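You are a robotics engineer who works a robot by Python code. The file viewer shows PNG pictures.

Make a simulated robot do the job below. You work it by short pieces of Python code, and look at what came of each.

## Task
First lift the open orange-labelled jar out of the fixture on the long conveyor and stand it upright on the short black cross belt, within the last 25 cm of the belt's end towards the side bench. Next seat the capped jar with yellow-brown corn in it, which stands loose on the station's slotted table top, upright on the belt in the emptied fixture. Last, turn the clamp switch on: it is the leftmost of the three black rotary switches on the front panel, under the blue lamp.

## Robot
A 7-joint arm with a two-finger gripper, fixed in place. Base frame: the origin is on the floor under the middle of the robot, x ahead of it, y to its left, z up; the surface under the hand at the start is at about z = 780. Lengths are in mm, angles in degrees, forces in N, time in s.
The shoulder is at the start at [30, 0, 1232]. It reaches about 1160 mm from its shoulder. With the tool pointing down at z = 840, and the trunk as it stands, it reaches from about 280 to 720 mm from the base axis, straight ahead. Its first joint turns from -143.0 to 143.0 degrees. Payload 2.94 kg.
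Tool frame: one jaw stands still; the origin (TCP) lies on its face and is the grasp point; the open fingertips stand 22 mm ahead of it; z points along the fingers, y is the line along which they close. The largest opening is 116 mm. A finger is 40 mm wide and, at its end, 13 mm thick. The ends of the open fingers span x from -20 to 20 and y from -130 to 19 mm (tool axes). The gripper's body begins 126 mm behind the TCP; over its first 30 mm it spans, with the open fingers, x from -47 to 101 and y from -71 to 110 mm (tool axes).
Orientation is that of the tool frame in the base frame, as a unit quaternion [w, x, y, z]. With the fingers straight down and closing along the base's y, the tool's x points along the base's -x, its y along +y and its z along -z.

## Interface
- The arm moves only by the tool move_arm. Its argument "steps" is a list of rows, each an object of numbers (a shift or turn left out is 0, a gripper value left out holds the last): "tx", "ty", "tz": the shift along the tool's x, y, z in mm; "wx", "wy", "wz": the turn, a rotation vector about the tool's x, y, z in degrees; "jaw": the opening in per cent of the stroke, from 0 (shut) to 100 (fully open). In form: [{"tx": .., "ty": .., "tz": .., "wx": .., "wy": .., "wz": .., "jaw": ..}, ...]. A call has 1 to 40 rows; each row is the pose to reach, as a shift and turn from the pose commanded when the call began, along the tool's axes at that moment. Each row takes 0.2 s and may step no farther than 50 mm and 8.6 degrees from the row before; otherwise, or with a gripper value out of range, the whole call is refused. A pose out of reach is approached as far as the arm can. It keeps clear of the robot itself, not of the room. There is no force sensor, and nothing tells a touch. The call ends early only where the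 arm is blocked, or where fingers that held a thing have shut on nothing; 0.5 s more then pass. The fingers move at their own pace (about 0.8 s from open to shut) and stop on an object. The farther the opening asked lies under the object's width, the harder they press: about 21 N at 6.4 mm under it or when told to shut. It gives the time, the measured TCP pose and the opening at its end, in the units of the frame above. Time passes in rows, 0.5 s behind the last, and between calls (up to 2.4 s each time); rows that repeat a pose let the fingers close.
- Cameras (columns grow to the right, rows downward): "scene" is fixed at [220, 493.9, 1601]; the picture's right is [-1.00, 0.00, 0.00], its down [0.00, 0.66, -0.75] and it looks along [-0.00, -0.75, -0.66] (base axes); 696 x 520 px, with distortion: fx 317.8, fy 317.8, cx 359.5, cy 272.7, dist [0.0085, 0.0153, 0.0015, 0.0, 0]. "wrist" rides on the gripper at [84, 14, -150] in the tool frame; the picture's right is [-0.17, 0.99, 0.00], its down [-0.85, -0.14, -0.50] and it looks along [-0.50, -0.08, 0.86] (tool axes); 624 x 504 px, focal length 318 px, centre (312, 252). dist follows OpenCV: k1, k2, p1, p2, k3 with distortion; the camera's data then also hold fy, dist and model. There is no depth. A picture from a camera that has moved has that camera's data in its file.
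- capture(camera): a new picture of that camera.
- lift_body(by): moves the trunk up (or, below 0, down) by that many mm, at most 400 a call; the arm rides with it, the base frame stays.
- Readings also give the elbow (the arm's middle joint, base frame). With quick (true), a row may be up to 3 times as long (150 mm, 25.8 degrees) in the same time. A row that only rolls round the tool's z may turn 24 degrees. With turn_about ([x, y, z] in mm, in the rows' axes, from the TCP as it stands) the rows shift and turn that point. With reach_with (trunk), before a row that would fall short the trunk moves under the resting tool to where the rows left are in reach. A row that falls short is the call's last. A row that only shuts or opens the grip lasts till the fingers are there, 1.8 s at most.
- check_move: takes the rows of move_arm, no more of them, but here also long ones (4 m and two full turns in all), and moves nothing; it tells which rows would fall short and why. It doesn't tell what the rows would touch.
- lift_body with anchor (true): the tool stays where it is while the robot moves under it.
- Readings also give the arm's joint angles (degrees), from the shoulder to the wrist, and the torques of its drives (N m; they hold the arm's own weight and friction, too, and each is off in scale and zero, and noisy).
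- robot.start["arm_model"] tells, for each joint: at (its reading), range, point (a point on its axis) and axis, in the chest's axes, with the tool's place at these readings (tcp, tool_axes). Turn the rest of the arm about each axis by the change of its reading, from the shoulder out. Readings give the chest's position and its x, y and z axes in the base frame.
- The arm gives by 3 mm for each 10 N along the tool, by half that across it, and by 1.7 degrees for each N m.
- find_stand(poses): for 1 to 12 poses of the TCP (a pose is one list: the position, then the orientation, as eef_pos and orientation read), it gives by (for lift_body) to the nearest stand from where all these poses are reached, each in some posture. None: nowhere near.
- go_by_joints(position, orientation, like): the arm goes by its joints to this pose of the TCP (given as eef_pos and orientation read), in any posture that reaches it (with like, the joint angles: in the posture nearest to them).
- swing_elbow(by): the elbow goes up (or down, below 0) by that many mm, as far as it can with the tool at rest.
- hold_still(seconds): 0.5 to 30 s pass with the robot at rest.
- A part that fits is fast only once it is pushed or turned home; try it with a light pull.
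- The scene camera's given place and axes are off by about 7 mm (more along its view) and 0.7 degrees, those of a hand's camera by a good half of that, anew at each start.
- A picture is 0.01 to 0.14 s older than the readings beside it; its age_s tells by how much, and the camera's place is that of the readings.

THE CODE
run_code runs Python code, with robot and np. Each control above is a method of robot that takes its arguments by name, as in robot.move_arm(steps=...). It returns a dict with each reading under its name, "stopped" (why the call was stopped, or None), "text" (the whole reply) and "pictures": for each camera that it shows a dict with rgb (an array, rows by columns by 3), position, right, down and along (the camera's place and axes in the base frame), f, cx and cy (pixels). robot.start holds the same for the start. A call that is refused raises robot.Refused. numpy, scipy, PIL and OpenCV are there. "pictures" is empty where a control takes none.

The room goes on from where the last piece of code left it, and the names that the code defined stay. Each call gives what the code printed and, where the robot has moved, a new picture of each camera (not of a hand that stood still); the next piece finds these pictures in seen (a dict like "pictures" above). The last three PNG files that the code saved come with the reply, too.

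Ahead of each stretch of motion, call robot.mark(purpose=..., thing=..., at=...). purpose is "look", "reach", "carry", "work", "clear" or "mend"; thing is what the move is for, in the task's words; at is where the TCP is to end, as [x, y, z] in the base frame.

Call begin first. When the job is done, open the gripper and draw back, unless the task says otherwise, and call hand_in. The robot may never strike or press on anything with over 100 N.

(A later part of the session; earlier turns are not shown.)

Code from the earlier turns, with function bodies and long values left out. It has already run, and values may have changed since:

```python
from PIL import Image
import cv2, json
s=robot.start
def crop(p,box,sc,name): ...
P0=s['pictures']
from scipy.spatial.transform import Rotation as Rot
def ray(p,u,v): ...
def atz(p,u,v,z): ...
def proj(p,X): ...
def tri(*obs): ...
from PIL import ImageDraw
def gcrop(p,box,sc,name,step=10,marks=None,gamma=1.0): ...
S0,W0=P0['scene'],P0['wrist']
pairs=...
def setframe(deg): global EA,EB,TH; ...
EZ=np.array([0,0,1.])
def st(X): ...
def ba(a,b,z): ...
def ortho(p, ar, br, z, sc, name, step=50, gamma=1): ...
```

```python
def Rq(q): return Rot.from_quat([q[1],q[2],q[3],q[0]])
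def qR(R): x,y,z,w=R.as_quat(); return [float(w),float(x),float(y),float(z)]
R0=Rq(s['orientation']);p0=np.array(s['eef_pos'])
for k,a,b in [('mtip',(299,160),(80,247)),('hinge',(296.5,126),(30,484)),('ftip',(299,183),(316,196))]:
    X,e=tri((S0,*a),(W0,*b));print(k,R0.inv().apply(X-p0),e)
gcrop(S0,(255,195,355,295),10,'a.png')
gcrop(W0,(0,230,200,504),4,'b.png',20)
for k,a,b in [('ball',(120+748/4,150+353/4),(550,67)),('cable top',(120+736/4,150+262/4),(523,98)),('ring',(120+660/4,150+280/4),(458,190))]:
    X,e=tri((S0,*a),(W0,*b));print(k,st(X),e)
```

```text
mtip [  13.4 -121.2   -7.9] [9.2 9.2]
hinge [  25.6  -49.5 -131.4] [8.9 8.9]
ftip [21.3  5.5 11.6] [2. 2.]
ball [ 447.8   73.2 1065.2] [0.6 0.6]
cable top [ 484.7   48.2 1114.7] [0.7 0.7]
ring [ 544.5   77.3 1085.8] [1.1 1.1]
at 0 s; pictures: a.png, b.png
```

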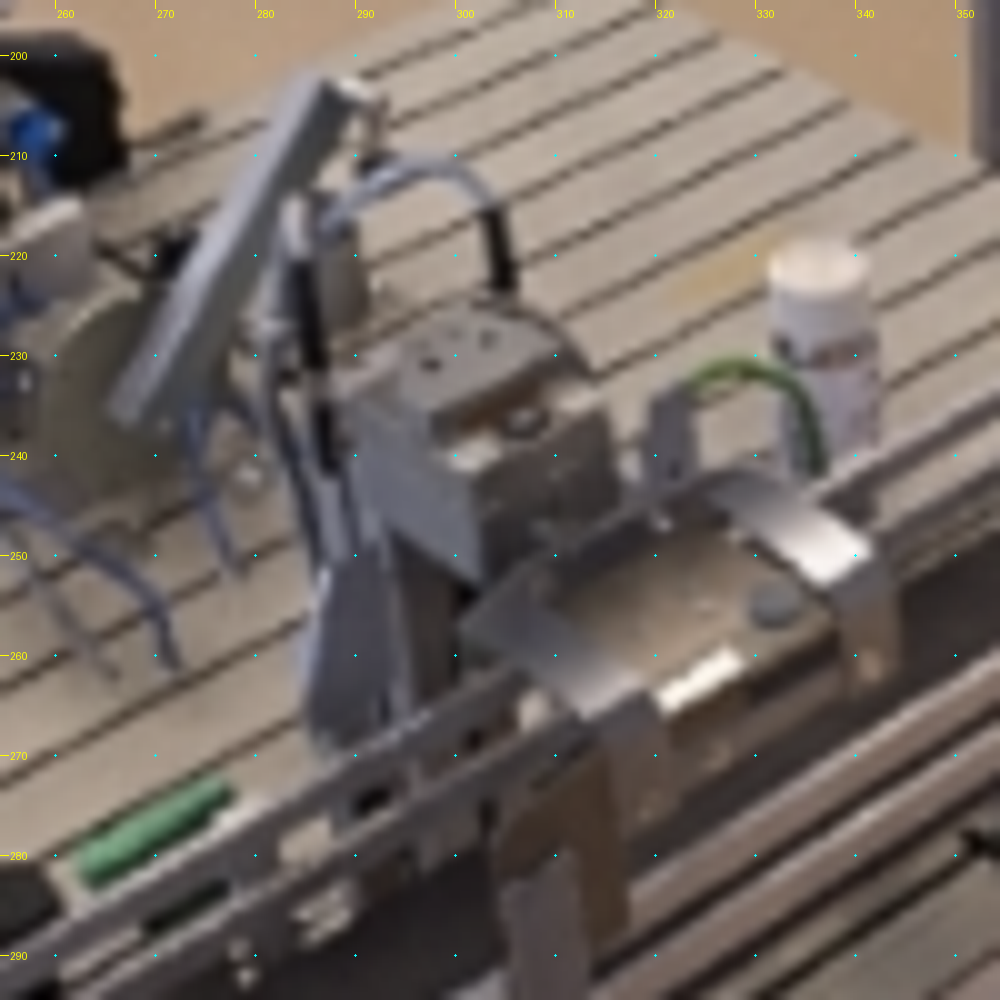

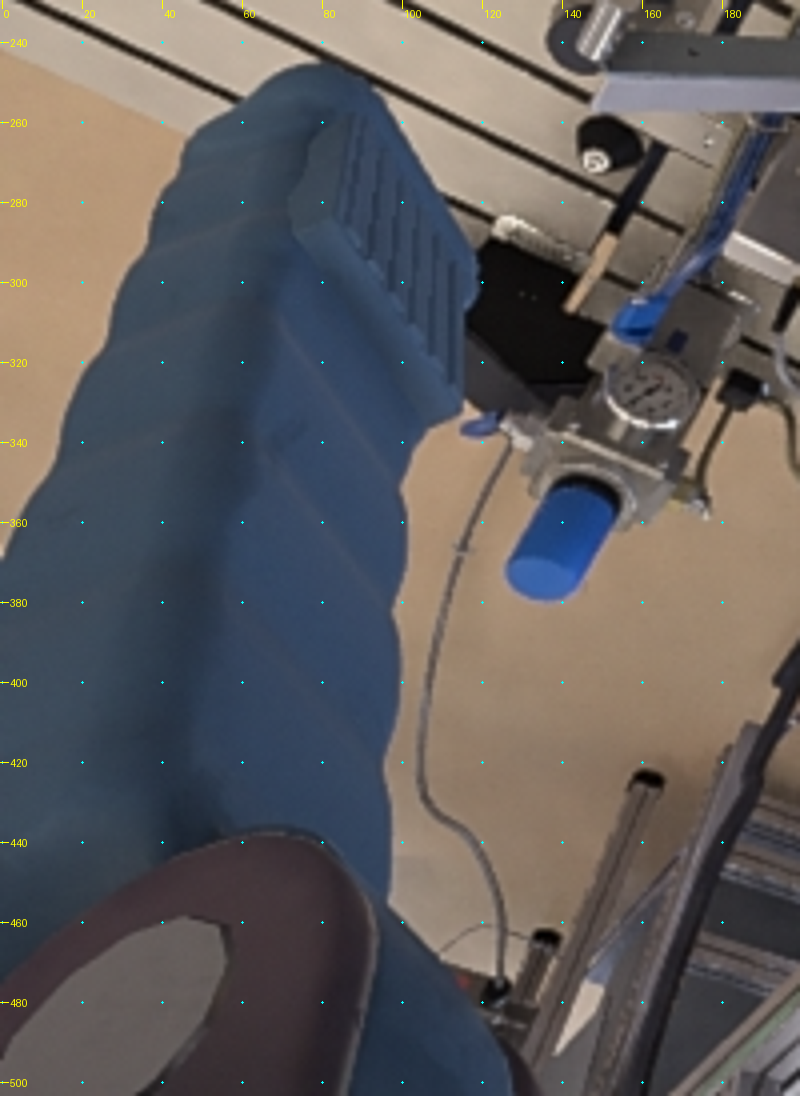

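```python
from scipy.interpolate import PchipInterpolator
def toolplane(p,R,pos,u,v,x):
    o,d=ray(p,u,v);o=R.inv().apply(o-pos);d=R.inv().apply(d);return o+d*(x-o[0])/d[0]
for k,uv,x in [('pad near tip',(87,258),16),('pad near root',(84,284),16),('pad far tip',(116,298),-16),('pad far root',(114,329),-16),('hinge',(20,495),28),('ftip',(309,196),20),('ftip',(324,196),20),('f2',(346,228),20),('f3',(352,254),20),('f4',(367,256),20),('fin',(307,260),20),('fin',(307,304),20)]:
    print(k,toolplane(W0,R0,p0,*uv,x))
def Rdown(yaw):  # yaw about base z from the start orientation
    return Rot.from_euler('z',yaw,degrees=True)*Rq([0,0,1,0])
cmd={'p':p0.copy(),'R':R0,'jaw':100.}
def plan(wps,v=38,w=7,nmin=3):
    # wps: list of (pos,R,jaw)
    P=[cmd['p']]+[np.array(x[0],float) for x in wps]
    RV=[np.zeros(3)]+[(cmd['R'].inv()*x[1]).as_rotvec(degrees=True) for x in wps]
    J=[cmd['jaw']]+[x[2] for x in wps]
    L=[0]
    for i in range(1,len(P)): L.append(L[-1]+max(np.linalg.norm(P[i]-P[i-1])/v,np.linalg.norm(RV[i]-RV[i-1])/w,1e-3))
    Y=np.c_[st(np.array(P)),np.array(RV),np.array(J)]
    f=PchipInterpolator(L,Y) if len(L)>2 else (lambda t: Y[0]+np.outer(np.array(t)/L[-1],Y[1]-Y[0]))
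    tt=np.linspace(0,L[-1],600);yy=f(tt)
    ds=np.maximum(np.linalg.norm(np.diff(yy[:,:3],axis=0),axis=1)/v,np.linalg.norm(np.diff(yy[:,3:6],axis=0),axis=1)/w)+1e-9
    S=np.r_[0,np.cumsum(ds)]
    n=max(nmin,int(np.ceil(S[-1]+1.9)))
    wt=np.ones(n)
    for i,k in enumerate([.4,.8]):
        if i<n: wt[i]=min(wt[i],k)
    for i,k in enumerate([.3,.65]):
        if i<n: wt[-1-i]=min(wt[-1-i],k)
    ss=np.cumsum(wt)/wt.sum()*S[-1]
    y=f(np.interp(ss,S,tt));rows=[]
    for r in y:
        t=cmd['R'].inv().apply(ba(*r[:3])-cmd['p'])
        rows.append(dict(tx=float(t[0]),ty=float(t[1]),tz=float(t[2]),wx=float(r[3]),wy=float(r[4]),wz=float(r[5]),jaw=float(np.clip(r[6],0,100))))
    return rows,y
log=[]
def show(r):
    print('t',r['clock'],'st',st(r['eef_pos']),'cmd',st(cmd['p']),'rot err',(cmd['R'].inv()*Rq(r['orientation'])).as_rotvec(degrees=True),'w',r['width'],'stopped',r['stopped'])
    print(' q',r['joint angles'],'tq',r['joint torques'],'trunk',r['trunk travel left (down, up)'])
def go(wps,v=38,w=7,nmin=3,**kw):
    rows,y=plan(wps,v,w,nmin)
    r=robot.move_arm(steps=rows,**kw)
    cmd.update(p=np.array(wps[-1][0],float),R=wps[-1][1],jaw=wps[-1][2]);log.append(r);show(r);return r
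def jaw(j):
    r=robot.move_arm(steps=[dict(jaw=j)]);cmd['jaw']=j;log.append(r);show(r);return r
RF=Rdown(45);RB=Rdown(-45)
wps=[(ba(612,200,1150),Rdown(28),85),(ba(606,343,1065),RF,70)]
rows,y=plan(wps);print(y)
print(robot.check_move(steps=rows)['text'])
poses=[[*ba(612,343,985),*qR(RF)],[*ba(612,343,1200),*qR(RF)],[*ba(450,-350,985),*qR(RB)],[*ba(658,-195,880),*qR(RB)]]
print(robot.find_stand(poses=[[float(x) for x in p] for p in poses])['text'])
```

```text
pad near tip [  16.  -119.6   -6.5]
pad near root [  16.  -103.2  -33.7]
pad far tip [ -16.  -122.9   -0.1]
pad far root [ -16.  -107.6  -28.8]
hinge [  28.   -47.4 -124.9]
ftip [20.   0.9 22.7]
ftip [20.   9.5 18.9]
f2 [ 20.   17.9 -24.9]
f3 [ 20.   18.1 -47.5]
f4 [ 20.   23.4 -50.4]
fin [ 20.    0.8 -47.1]
fin [ 20.    1.2 -73.5]
[[ 610.6    3.8 1166.2    0.    -0.    -2.1   99.1]
 [ 611.1   33.8 1165.5    0.    -0.    -6.2   97.3]
 [ 611.6   71.2 1163.7    0.1   -0.   -11.3   94.9]
 [ 611.8  108.6 1160.9    0.1   -0.1  -16.3   92.3]
 [ 612.   146.  1157.1    0.1   -0.1  -21.1   89.5]
 [ 612.   183.2 1152.4    0.1   -0.1  -25.9   86.4]
 [ 611.9  220.  1145.4    0.1   -0.1  -30.5   83.2]
 [ 611.   254.5 1130.8    0.1   -0.1  -34.7   79.9]
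 [ 609.5  286.2 1111.     0.2   -0.1  -38.5   76.6]
 [ 607.8  315.9 1088.1    0.2   -0.1  -41.9   73.2]
 [ 606.6  334.5 1072.4    0.2   -0.1  -44.1   71. ]
 [ 606.   343.  1065.     0.2   -0.1  -45.    70. ]]
every row is in reach
by: 0.0
at 0 s; pictures: scene, wrist
```

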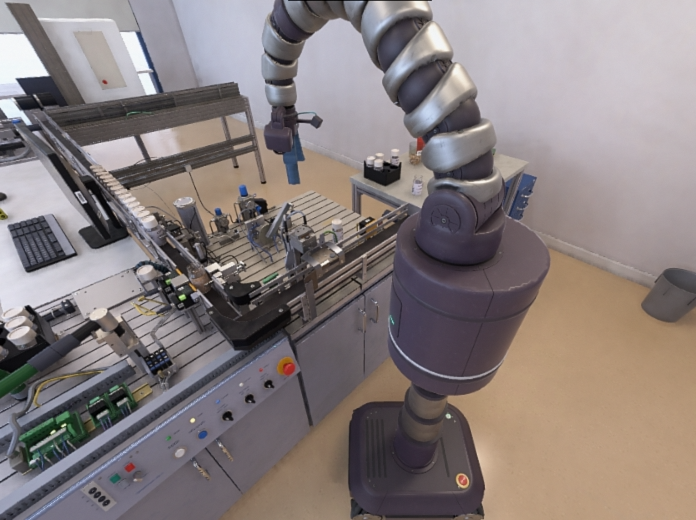

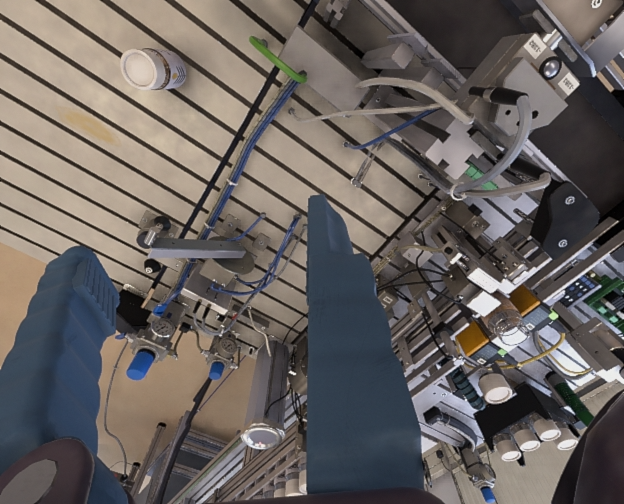

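```python
def mark(pu,th,at): robot.mark(purpose=pu,thing=th,at=[float(x) for x in at])
mark('reach','open orange-labelled jar',wps[-1][0])
r1=go(wps)
W1=robot.capture(camera='wrist')['pictures']['wrist'];S1=robot.capture(camera='scene')['pictures']['scene']
gcrop(W1,(0,0,624,504),2.2,'a.png',50)
gcrop(W1,(180,80,360,260),6,'b.png',10)
```

```text
t 3.6 st [ 603.8  344.4 1067.1] cmd [ 606.  343. 1065.] rot err [0.2 0.2 0.2] w 82.3 stopped None
 q [16.3, 23.2, -0.3, 10.7, -0.1, 22.4, -60.6] tq [-1.34, -29.62, -1.37, -4.13, 0.06, -0.23, 0.39] trunk [-410.0, 80.0]
at 4 s; pictures: scene, wrist, a.png, b.png
```

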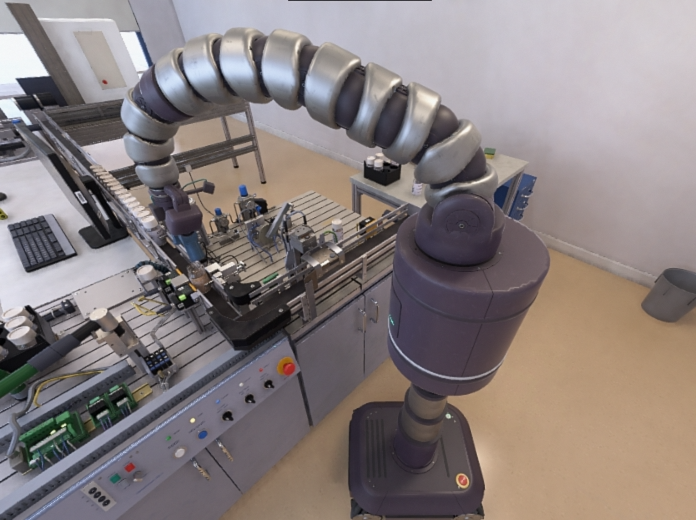

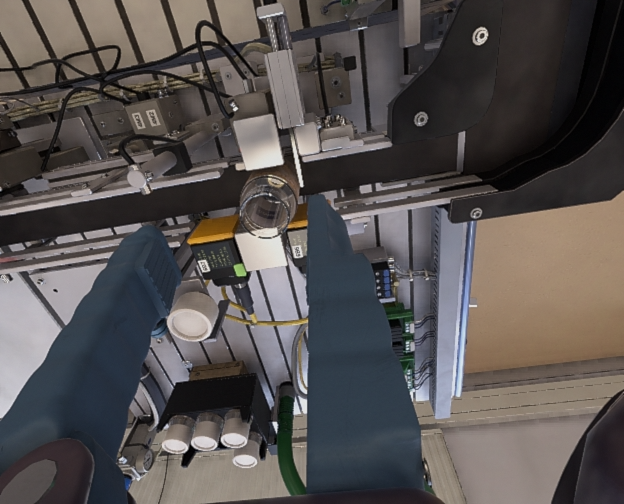

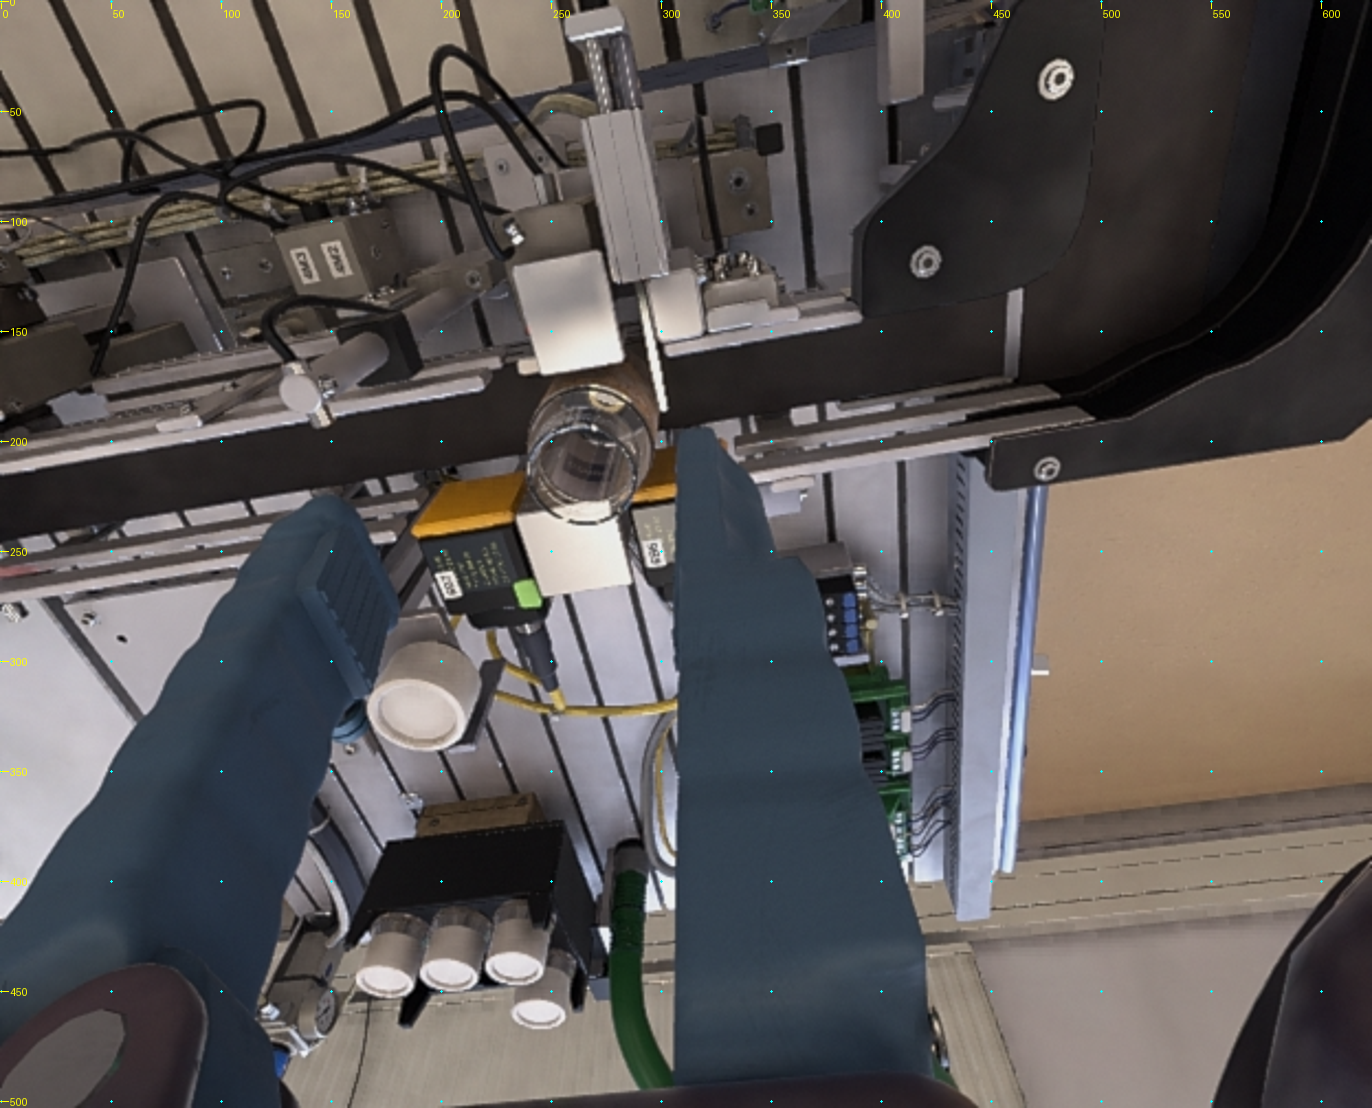

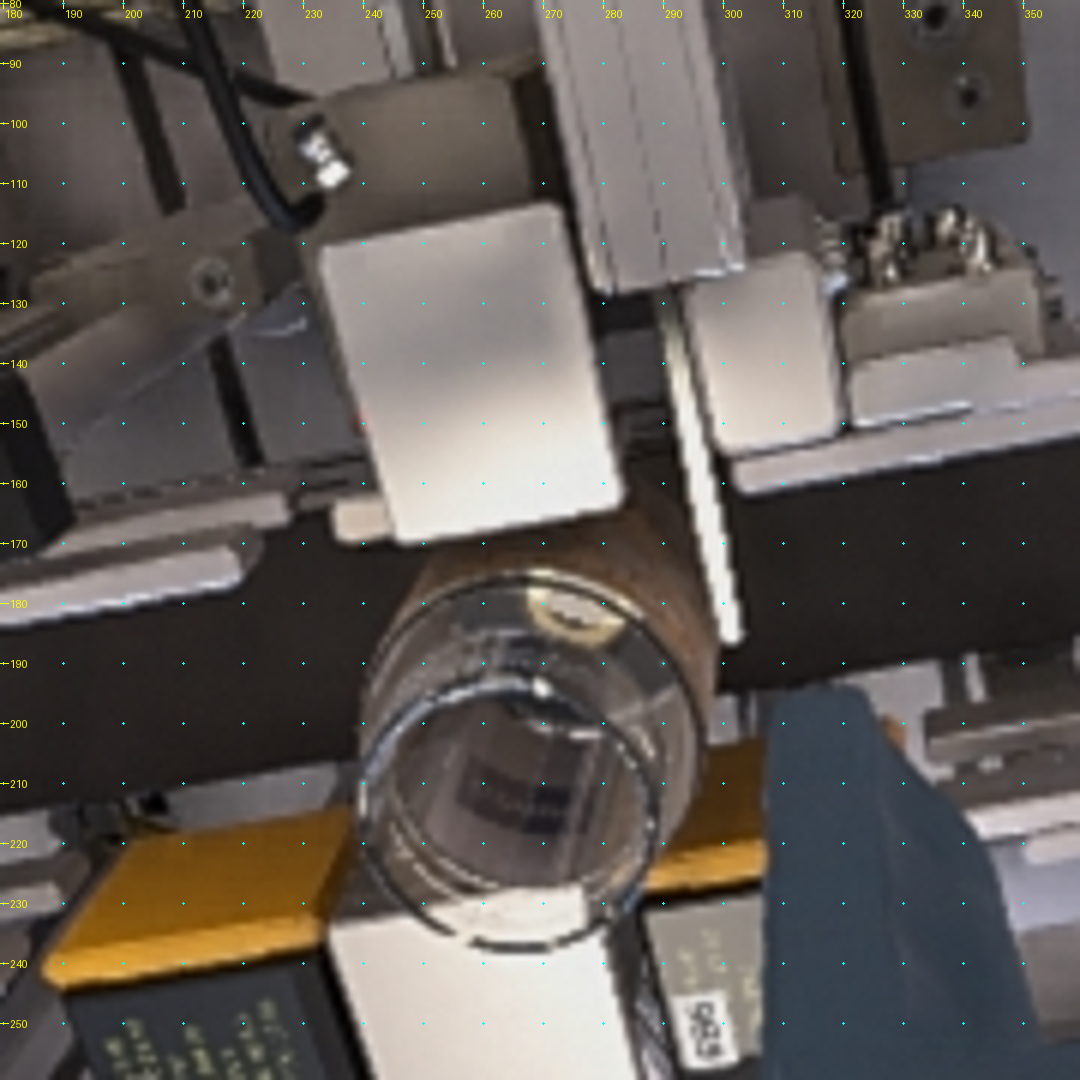

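```python
from scipy.optimize import least_squares
rr=robot.capture(camera='wrist');print(rr['text'])
obs={
'screw1':[('S0',230.7,287),('W0',562.5,242.8),('W1',420.6,118.8)],
'screw2':[('S0',252,285.7),('W0',569.3,199.8),('W1',480,35.3)],
'screw3':[('S0',210.5,312),('W1',475.7,212.8)],
'greenfar':[('S0',168,281),('W0',501.5,351.5),('W1',239.3,269.8)],
'labelfar':[('S0',167.5,273),('W0',481,360.7),('W1',202.7,265.3)],
'labelnear':[('S0',180.3,288),('W0',529.3,326),('W1',297.3,250.8)],
'wb1':[('S0',204.3,268),('W0',483.5,316.3),('W1',245.5,170.5)],
'wb2':[('S0',209,272.3),('W0',500.7,303),('W1',283.7,163.5)],
'wb3':[('W0',482.5,290.3),('W1',272.5,113)],
'wb4':[('S0',215.7,262.3),('W0',466,305),('W1',232.7,121)],
'or2':[('S0',175.5,268.7),('W0',467.3,356),('W1',188,243.5)],
'gb1':[('S0',183.3,273.5),('W0',490.7,341),('W1',234,235)],
'gb2':[('S0',170,279.7),('W0',507,352.2),('W1',246,270.5)],
'mouth':[('S0',194,268),('W0',513,331.5),('W1',264.3,215.3)],
'lid':[('S0',120+102/4-.5,150+482/4-.5),('W0',1097/2.2-.5,866/2.2-.5),('W1',189,323.5)],
'cap':[('S0',336.3,221),('W0',138.2,69.2)],
'blue1':[('S0',120+491/4-.5,150+148/4-.5),('W0',298/2.2-.5,820/2.2-.5)],
'blue2':[('S0',120+390/4-.5,150+238/4-.5),('W0',474/2.2-.5,826/2.2-.5)],
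'tube':[('S0',120+256/4-.5,150+207/4-.5),('W0',578/2.2-.5,960/2.2-.5)],
'ball':[('S0',306.7,236.7),('W0',550,67)],
'l1':[('S0',301.8,240.2),('W0',568.3,83.3)],
'l2':[('S0',312.3,234.8),('W0',534.3,45.5)],
}
views={'S0':S0,'W0':W0,'W1':W1}
def corr(p,x=None):
    if x is None: x=CAL
    x=x[:6] if 'dist' in p else x[6:12]
    M=np.stack([p['right'],p['down'],p['along']],1)
    U,_,Vt=np.linalg.svd(M);M=U@Vt
    M2=M@Rot.from_rotvec(x[3:6],degrees=True).as_matrix()
    q=dict(p);q.update(position=p['position']+M@x[:3],right=M2[:,0],down=M2[:,1],along=M2[:,2]);return q
def bundle(verbose=True):
    global CAL,PT
    keys=list(obs);X0=np.array([tri(*[(views[n],u,v) for n,u,v in obs[k]])[0] for k in keys])
    sig=np.array([4,4,6,.45,.45,.45,2,2,3,.25,.25,.25])
    def res(x):
        V={n:corr(p,x) for n,p in views.items()};r=[x[:12]/sig]
        for i,k in enumerate(keys):
            for n,u,v in obs[k]: r.append((proj(V[n],x[12+3*i:15+3*i])-(u,v))/.6)
        return np.concatenate(r)
    so=least_squares(res,np.r_[np.zeros(12),X0.ravel()],loss='soft_l1')
    CAL=so.x[:12];PT={k:so.x[12+3*i:15+3*i] for i,k in enumerate(keys)}
    print('cal',np.round(CAL,2).tolist())
    if verbose:
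        for k in keys: print(k,st(PT[k]),[round(float(np.linalg.norm(proj(corr(views[n]),PT[k])-(u,v))),1) for n,u,v in obs[k]])
bundle()
print('raw mouth',st(tri((W0,513,331.5),(W1,264.3,215.3))[0]))
def circ(a,b,z,r,n=36): return np.array([ba(a+r*np.cos(t),b+r*np.sin(t),z) for t in np.linspace(0,2*np.pi,n,endpoint=False)])
zm=PT['mouth'][2]
for uv in [(239.3,213),(289.5,218),(262,192),(267,238.3)]: print(st(atz(corr(W1),*uv,zm)))
```

```text
taken
cal [0.96, 2.98, -9.03, -0.44, -0.01, 0.14, 1.57, 0.47, 0.39, -0.01, 0.09, 0.26]
screw1 [515.8 307.8 969.4] [0.4, 0.4, 0.1]
screw2 [477.6 263.3 969.1] [0.4, 0.2, 0.1]
screw3 [470.  391.2 968.5] [0.1, 0.0]
greenfar [688.3 419.6 956.4] [0.2, 0.2, 0.2]
labelfar [720.7 406.9 958.8] [0.3, 0.3, 0.1]
labelnear [627.8 407.  958.5] [0.5, 0.1, 0.2]
wb1 [651.8 322.4 969.4] [0.3, 0.1, 0.1]
wb2 [621.2 322.  970. ] [0.1, 0.3, 0.2]
wb3 [621.5 285.4 968.1] [0.4, 0.2]
wb4 [651.3 285.6 969.3] [0.0, 0.6, 0.3]
or2 [726.9 382.4 956.9] [0.1, 0.2, 0.1]
gb1 [679.6 377.9 963.7] [0.7, 0.3, 0.3]
gb2 [679.2 415.9 965.1] [0.6, 0.9, 0.3]
mouth [640.5 352.1 994.1] [0.7, 1.3, 0.6]
lid [741.1 451.7 988.1] [0.3, 0.7, 0.5]
cap [ 661.3 -223.8  883. ] [0.2, 0.0]
blue1 [1070.7  -44.7  958.1] [0.1, 0.0]
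blue2 [1075.6   88.2  899.4] [0.0, 0.0]
tube [1066.2  202.8  985.2] [0.1, 0.0]
ball [ 445.9   76.9 1062.9] [0.1, 0.0]
l1 [ 443.9   97.  1061.8] [0.0, 0.0]
l2 [ 443.9   57.9 1061.1] [0.1, 0.0]
raw mouth [641.7 353.  990. ]
[659.2 347.  994.1]
[622.5 357.7 994.1]
[638.1 333.8 994.1]
[643.8 371.8 994.1]
at 4 s; pictures: none, as the robot has not moved
```

```python
cW0,cW1,cS0=corr(W0),corr(W1),corr(S0)
def radial(p,u,v,a,b):
    o,d=ray(p,u,v);o=st(o);d=st(d);t=((np.array([a,b])-o[:2])@d[:2])/(d[:2]@d[:2]);X=o+t*d
    return round(float(np.hypot(X[0]-a,X[1]-b)),1),X
for uv in [(299,190),(298,200),(295,210),(292,217),(249,177),(243,188),(240,197),(239,206),(289,165)]: print('W1',uv,radial(cW1,*uv,640.5,352))
for uv in [(510,302),(517,311),(521,319),(480,317),(487,328),(494,334)]: print('W0',uv,radial(cW0,*uv,640.5,352))
for uv in [(209,278),(211,286),(188,277),(194,286)]: print('S0',uv,radial(cS0,*uv,640.5,352))
print('pin tip',st(tri((cW1,301.3,186.5),(cS0,204.3,284.3))[0]))
print('rail end',st(tri((cW1,303,162),(cS0,211.3,276.3))[0]))
print('belt edge',tri((cW1,459,172),(cS0,234,319)),st(tri((cW1,459,172),(cS0,234,319))[0]))
m=np.r_[circ(640.5,352,994,19),circ(640.5,352,968,24),circ(640.5,352,895,24)]
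gcrop(W1,(200,110,340,250),7,'a.png',10,proj(cW1,m),.7)
gcrop(S0,(175,250,250,325),13,'b.png',10,proj(cS0,m),.7)
ortho(cW1,(380,850),(200,520),969,2.6,'c.png',20,.7)
for k,uv,x in [('pad near tip',(146,240),16),('pad near root',(143,267),16),('pad far tip',(181,272),-16),('pad far root',(170,305),-16)]:
    print(k,toolplane(W0,R0,p0,*uv,x))
```

```text
W1 (299, 190) (23.9, array([617.6, 358.9, 928.5]))
W1 (298, 200) (23.9, array([617.6, 358.9, 954.8]))
W1 (295, 210) (22.3, array([619.2, 358.8, 977. ]))
W1 (292, 217) (20.6, array([620.9, 358.6, 990.8]))
W1 (249, 177) (24.0, array([657.9, 335.5, 940.2]))
W1 (243, 188) (23.8, array([657.8, 335.7, 969.6]))
W1 (240, 197) (22.4, array([657. , 336.8, 987.7]))
W1 (239, 206) (20.0, array([ 655.5,  338.8, 1001.6]))
W1 (289, 165) (9.2, array([632.2, 355.9, 840.9]))
W0 (510, 302) (23.4, array([617.5, 356.2, 947.9]))
W0 (517, 311) (22.7, array([618.2, 356.1, 967.5]))
W0 (521, 319) (19.9, array([620.9, 355.7, 982. ]))
W0 (480, 317) (23.7, array([663.2, 345.2, 945.8]))
W0 (487, 328) (24.3, array([663.7, 345. , 969.3]))
W0 (494, 334) (21.0, array([660.6, 346.1, 983.5]))
S0 (209, 278) (27.5, array([634.5, 325.2, 940. ]))
S0 (211, 286) (23.7, array([635.5, 328.9, 907.7]))
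S0 (188, 277) (22.9, array([644.1, 374.6, 970.6]))
S0 (194, 286) (19.1, array([643.6, 370.9, 931.4]))
pin tip [612.9 349.8 944.7]
rail end [606.2 324.3 964.7]
belt edge (array([579.6, -71.6, 917. ]), array([12.9, 12.9])) [460.5 359.2 917. ]
pad near tip [ 16.  -91.9   5.2]
pad near root [ 16.  -78.5 -25.8]
pad far tip [-16.  -89.2  19.6]
pad far root [-16.  -82.8 -14.5]
at 4 s; pictures: a.png, b.png, c.png
```

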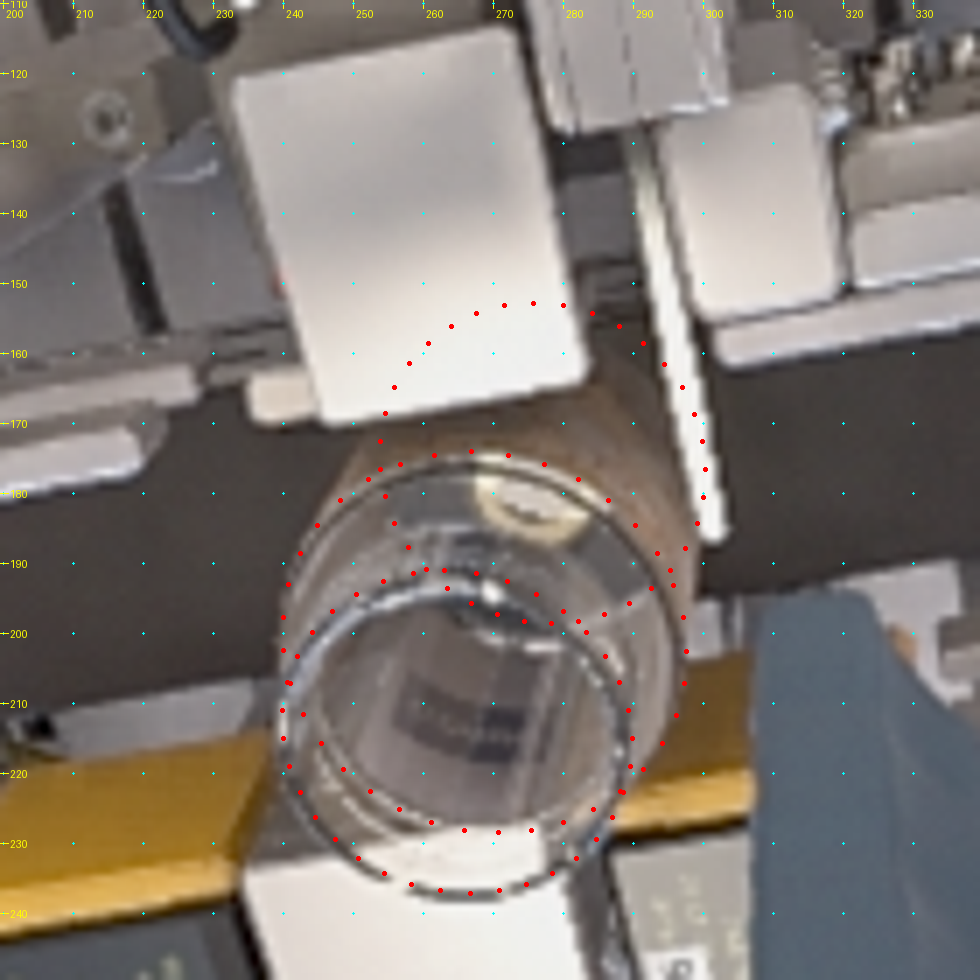

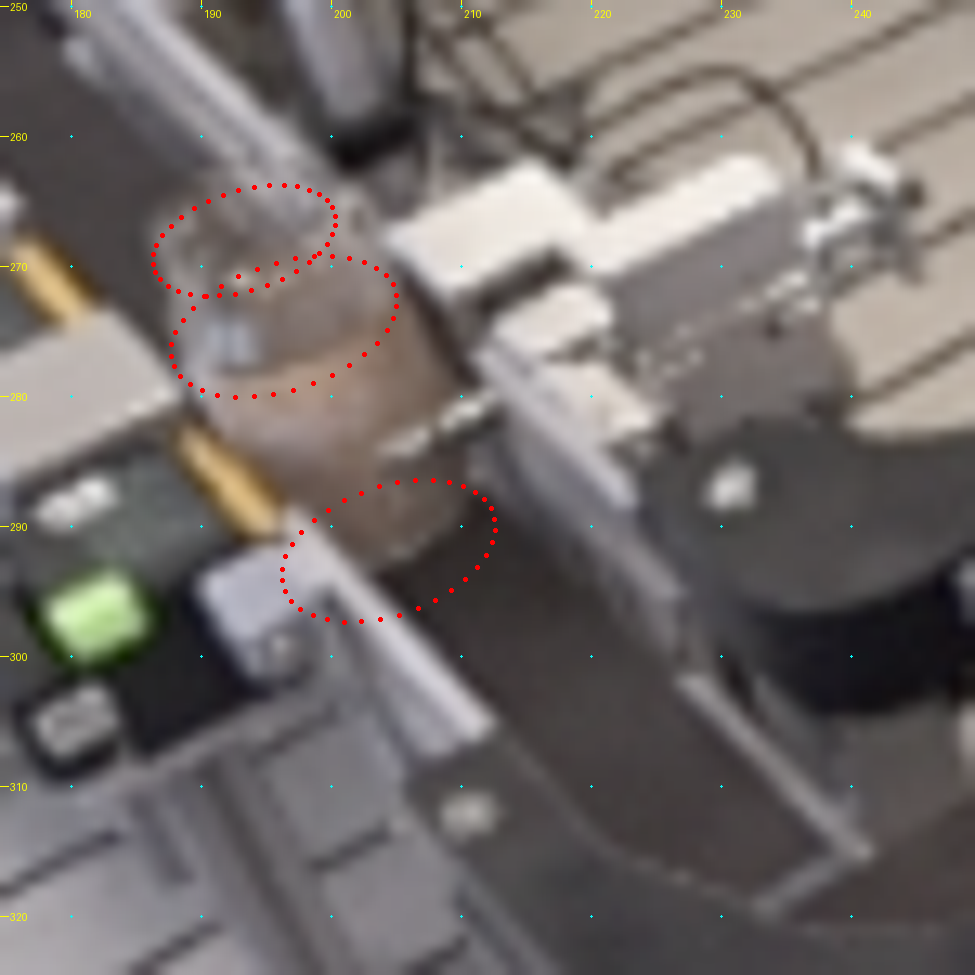

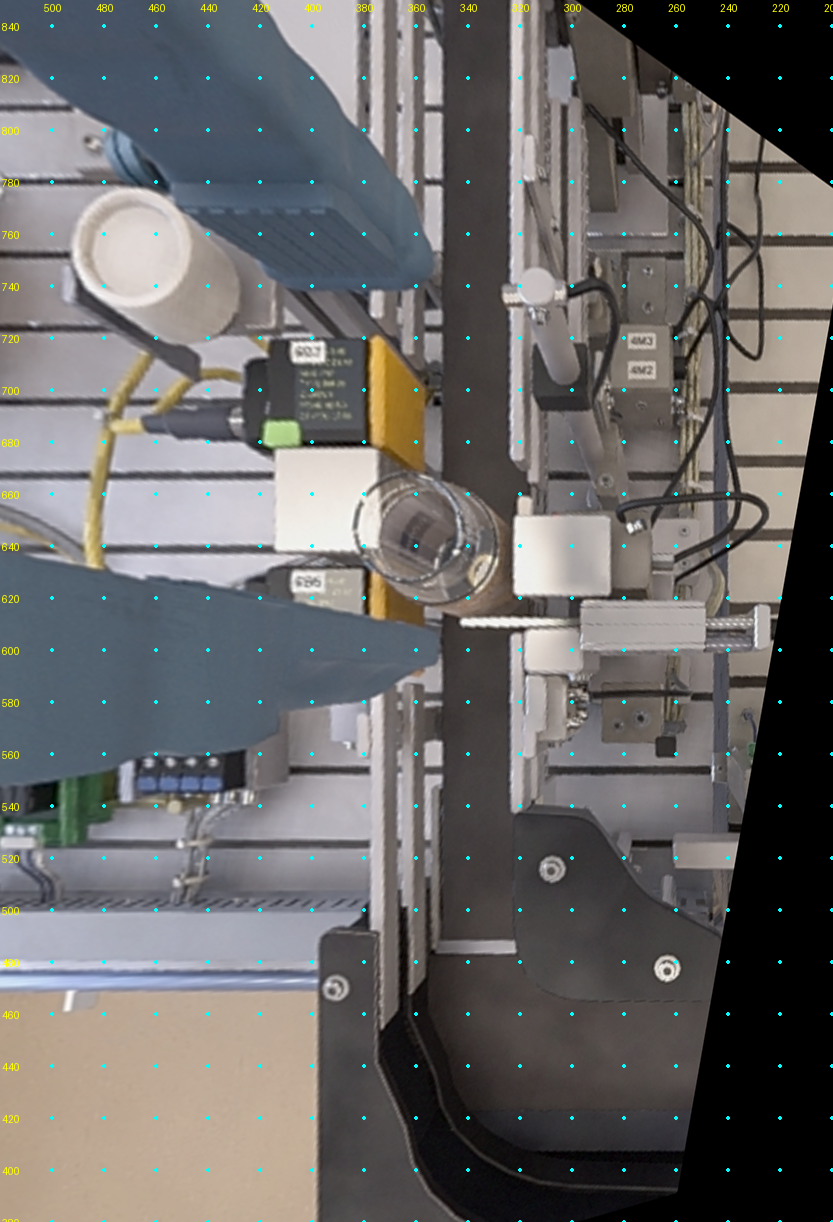

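```python
def sync(r): cmd.update(p=np.array(r['eef_pos'],float),R=Rq(r['orientation']))
def cap(n):
    W=robot.capture(camera='wrist')['pictures']['wrist'];S=robot.capture(camera='scene')['pictures']['scene']
    views['W%d'%n]=W;views['S%d'%n]=S;return W,S
sync(r1)
wps=[(ba(611,351.5,1020),RF,64),(ba(613,351.5,977),RF,58)]
mark('reach','open orange-labelled jar',wps[-1][0])
r2=go(wps,v=25)
W2,S2=cap(2)
m=np.r_[circ(640.5,352,994,19),circ(640.5,352,968,24)]
gcrop(W2,(160,140,380,340),5,'a.png',10,proj(corr(W2),m),.7)
gcrop(S2,(160,225,250,325),10,'b.png',10,None,.7)
```

```text
t 5.3 st [615.  347.5 977.5] cmd [613.  351.5 977. ] rot err [-0.1  0.1 -0.3] w 67.4 stopped None
 q [16.8, 27.3, -0.5, 8.6, 0.3, 21.3, -61.3] tq [-1.16, -30.32, -1.15, -4.87, -0.01, -0.22, 0.42] trunk [-410.0, 80.0]
at 5 s; pictures: scene, wrist, a.png, b.png
```

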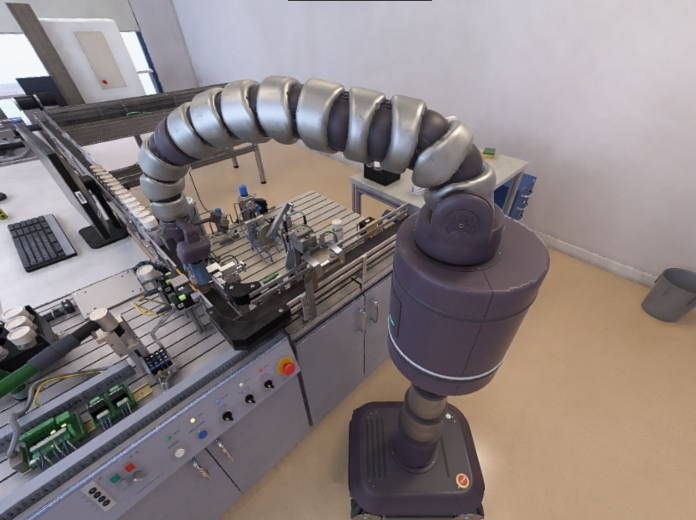

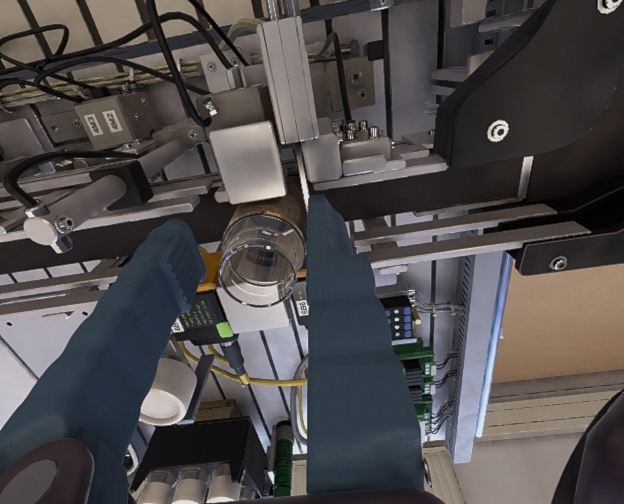

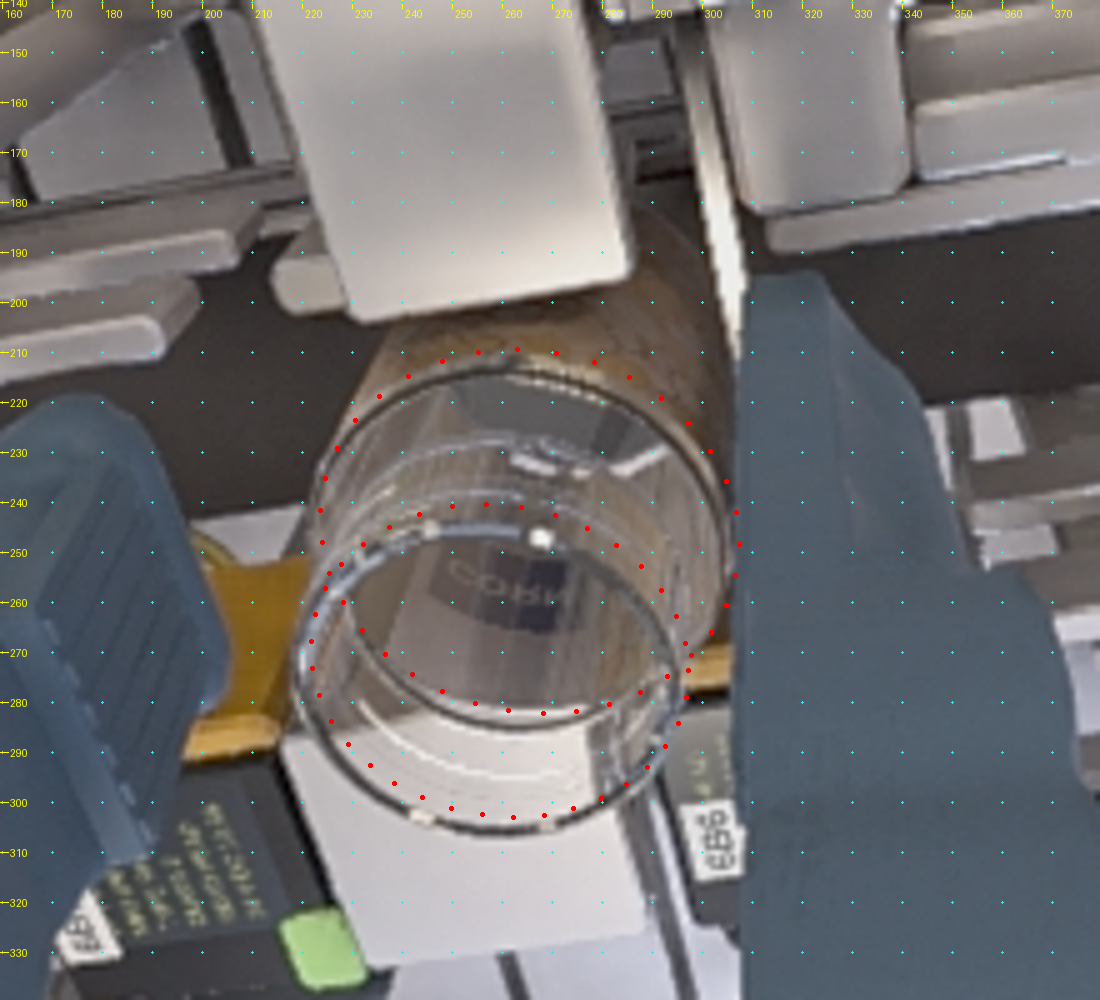

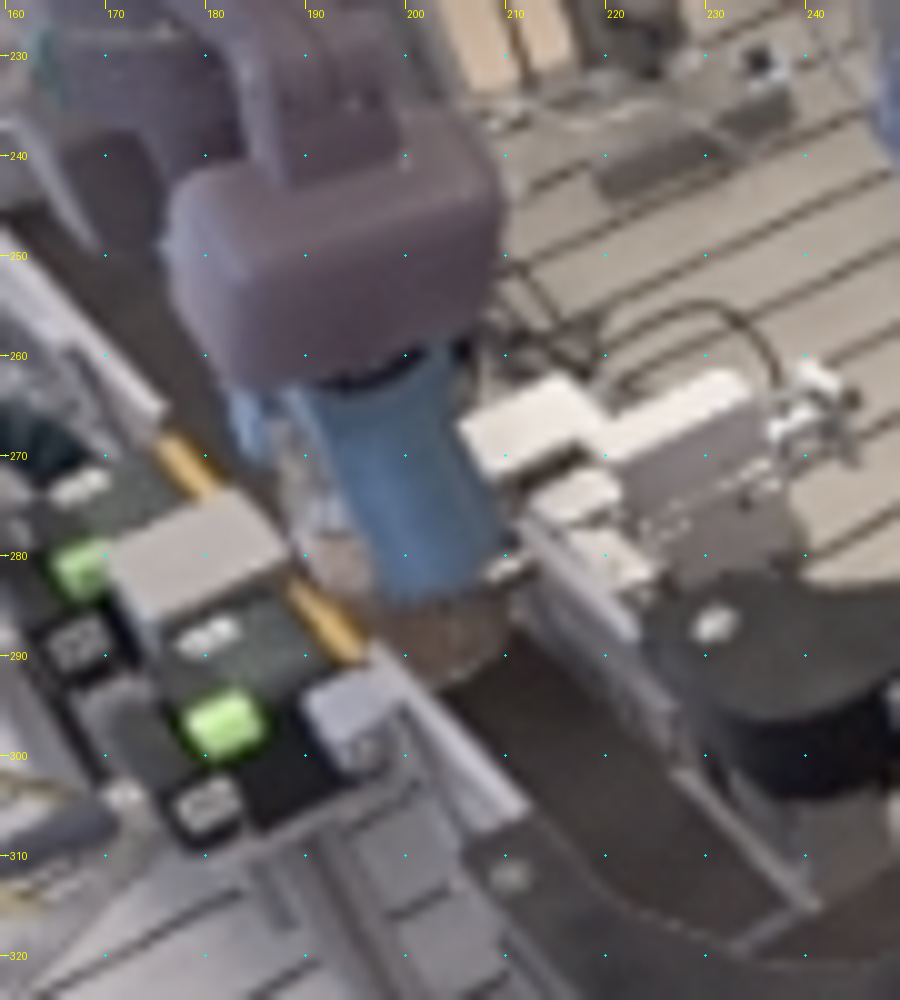

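```python
add={'screw1':(497.5,131.3),'screw3':(558.5,263.7),'greenfar':(224.5,329.3),'wb1':(229.5,205),'wb2':(287,194.7),'wb3':(272,121),'wb4':(208,132),'gb1':(215.5,286.7),'gb2':(233.5,333),'mouth':(257.3,275.3)}
for k,v in add.items(): obs[k].append(('W2',*v))
DV={}
def corrn(n,x=None,dv=None):
    q=corr(views[n],x)
    if dv is None: dv=DV.get(n)
    if dv is not None:
        R=Rot.from_rotvec(dv[3:],degrees=True)
        q.update(position=q['position']+dv[:3],right=R.apply(q['right']),down=R.apply(q['down']),along=R.apply(q['along']))
    return q
def bundle(verbose=True):
    global CAL,PT,DV
    keys=list(obs);X0=np.array([tri(*[(views[n],u,v) for n,u,v in obs[k]])[0] for k in keys])
    ws=sorted({n for k in keys for n,_,_ in obs[k] if n[0]=='W'});N=12+6*len(ws)
    sig=np.r_[[4,4,7,.45,.45,.45,2,2,3,.25,.25,.25],[1.3,1.3,1.3,.15,.15,.15]*len(ws)]
    def res(x):
        V={n:corrn(n,x,x[12+6*i:18+6*i]) for i,n in enumerate(ws)};V['S0']=corr(S0,x);r=[x[:N]/sig]
        X=x[N:].reshape(-1,3)
        for n in V:
            L=[(i,u,v) for i,k in enumerate(keys) for m_,u,v in obs[k] if m_==n];L=np.array(L)
            r.append(((proj(V[n],X[L[:,0].astype(int)])-L[:,1:])/.5).ravel())
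        return np.concatenate(r)
    so=least_squares(res,np.r_[np.zeros(N),X0.ravel()],loss='soft_l1',f_scale=1.5)
    CAL=so.x[:12];PT={k:so.x[N+3*i:N+3+3*i] for i,k in enumerate(keys)};DV={n:so.x[12+6*i:18+6*i] for i,n in enumerate(ws)}
    print('cal',np.round(CAL,2).tolist())
    for n in ws: print(n,st(DV[n][:3]),np.round(DV[n][3:],2).tolist())
    if verbose:
        for k in keys: print(k,st(PT[k]),[round(float(np.linalg.norm(proj(corrn(n),PT[k])-(u,v))),1) for n,u,v in obs[k]])
bundle()
def intool(n,r,X):
    c=corrn(n);c0=corr(views[n]);Y=X-c['position']
    Xr=c0['position']+sum((Y@c[k])*c0[k] for k in('right','down','along'))
    return Rq(r['orientation']).inv().apply(Xr-np.array(r['eef_pos']))
print(intool('W2',r2,PT['mouth']))
for uv in [(308,196),(307,260),(307,400),(307,490)]: print(toolplane(corr(W2),Rq(r2['orientation']),np.array(r2['eef_pos']),*uv,20))
print(r1['chest position'],r2['chest position'],r1['chest axes'],r2['chest axes'])
```

```text
cal [1.27, 2.32, -8.3, -0.35, -0.02, 0.03, 0.74, 0.12, 0.03, -0.01, 0.03, 0.11]
W0 [ 0.6  0.7 -0.2] [0.0, -0.05, -0.08]
W1 [ 0.2 -0.2  0. ] [-0.02, 0.07, 0.05]
W2 [-0.5 -0.6  0.2] [0.01, -0.02, 0.0]
screw1 [517.2 306.3 969.2] [0.5, 0.4, 0.1, 0.2]
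screw2 [479.1 261.8 969.3] [0.4, 0.2, 0.1]
screw3 [471.2 389.7 968.5] [0.2, 0.2, 0.1]
greenfar [689.4 418.7 956.1] [0.2, 0.2, 0.1, 0.0]
labelfar [721.9 406.2 958.6] [0.3, 0.3, 0.1]
labelnear [628.9 406.  958.3] [0.5, 0.2, 0.2]
wb1 [653.3 321.4 969.6] [0.3, 0.3, 0.3, 0.3]
wb2 [622.3 320.7 970. ] [0.0, 0.4, 0.2, 0.2]
wb3 [622.4 284.5 968. ] [0.7, 0.5, 0.6]
wb4 [652.8 284.3 969.7] [0.1, 0.4, 0.6, 0.2]
or2 [728.1 381.6 956.8] [0.1, 0.2, 0.1]
gb1 [680.7 376.4 963.3] [0.5, 0.5, 1.0, 0.6]
gb2 [680.  415.1 965. ] [0.5, 1.1, 0.1, 0.4]
mouth [641.9 350.9 995.3] [0.9, 1.9, 0.3, 0.6]
lid [742.1 451.  987.9] [0.3, 0.6, 0.4]
cap [ 662.4 -224.   885.1] [0.1, 0.0]
blue1 [1072.2  -45.3  959. ] [0.1, 0.0]
blue2 [1077.2   87.6  900. ] [0.0, 0.0]
tube [1067.7  202.4  985.7] [0.1, 0.0]
ball [ 447.5   75.7 1063.5] [0.1, 0.0]
l1 [ 445.5   95.8 1062.3] [0.1, 0.0]
l2 [ 445.5   56.8 1061.8] [0.0, 0.0]
[ -3.8 -27.4 -17.6]
[20.   2.3 18.5]
[ 20.    2.4 -49.4]
[  20.     3.  -107.2]
[  20.     3.2 -124.1]
[3.0, -1.3, 1315.1] [3.1, -1.4, 1315.1] [[1.0, 0.0, -0.0023], [0.0, 1.0, 0.0008], [0.0023, -0.0008, 1.0]] [[1.0, 0.0, -0.0024], [0.0, 1.0, 0.0008], [0.0024, -0.0008, 1.0]]
at 5 s; pictures: none, as the robot has not moved
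```

```python
wps=[(ba(615.5,354.5,977),RF,48)]
mark('reach','open orange-labelled jar',wps[-1][0])
rows,y=plan(wps,nmin=2)
rows+= [dict(rows[-1],jaw=42),dict(rows[-1],jaw=28)]
r3=robot.move_arm(steps=rows);cmd.update(p=wps[-1][0],jaw=28);show(r3)
W3,S3=cap(3)
gcrop(W3,(160,140,380,340),5,'a.png',10,None,.7)
gcrop(S3,(160,225,250,325),10,'b.png',10,None,.7)
```

```text
t 7.2 st [618.7 352.4 977.3] cmd [615.5 354.5 977. ] rot err [-0.5 -0.1 -0.3] w 45.4 stopped None
 q [16.8, 27.6, -0.5, 8.1, 0.5, 21.7, -61.3] tq [-1.26, -29.35, -1.37, -4.55, 0.23, 0.35, 0.31] trunk [-410.0, 80.0]
at 7 s; pictures: scene, wrist, a.png, b.png
```

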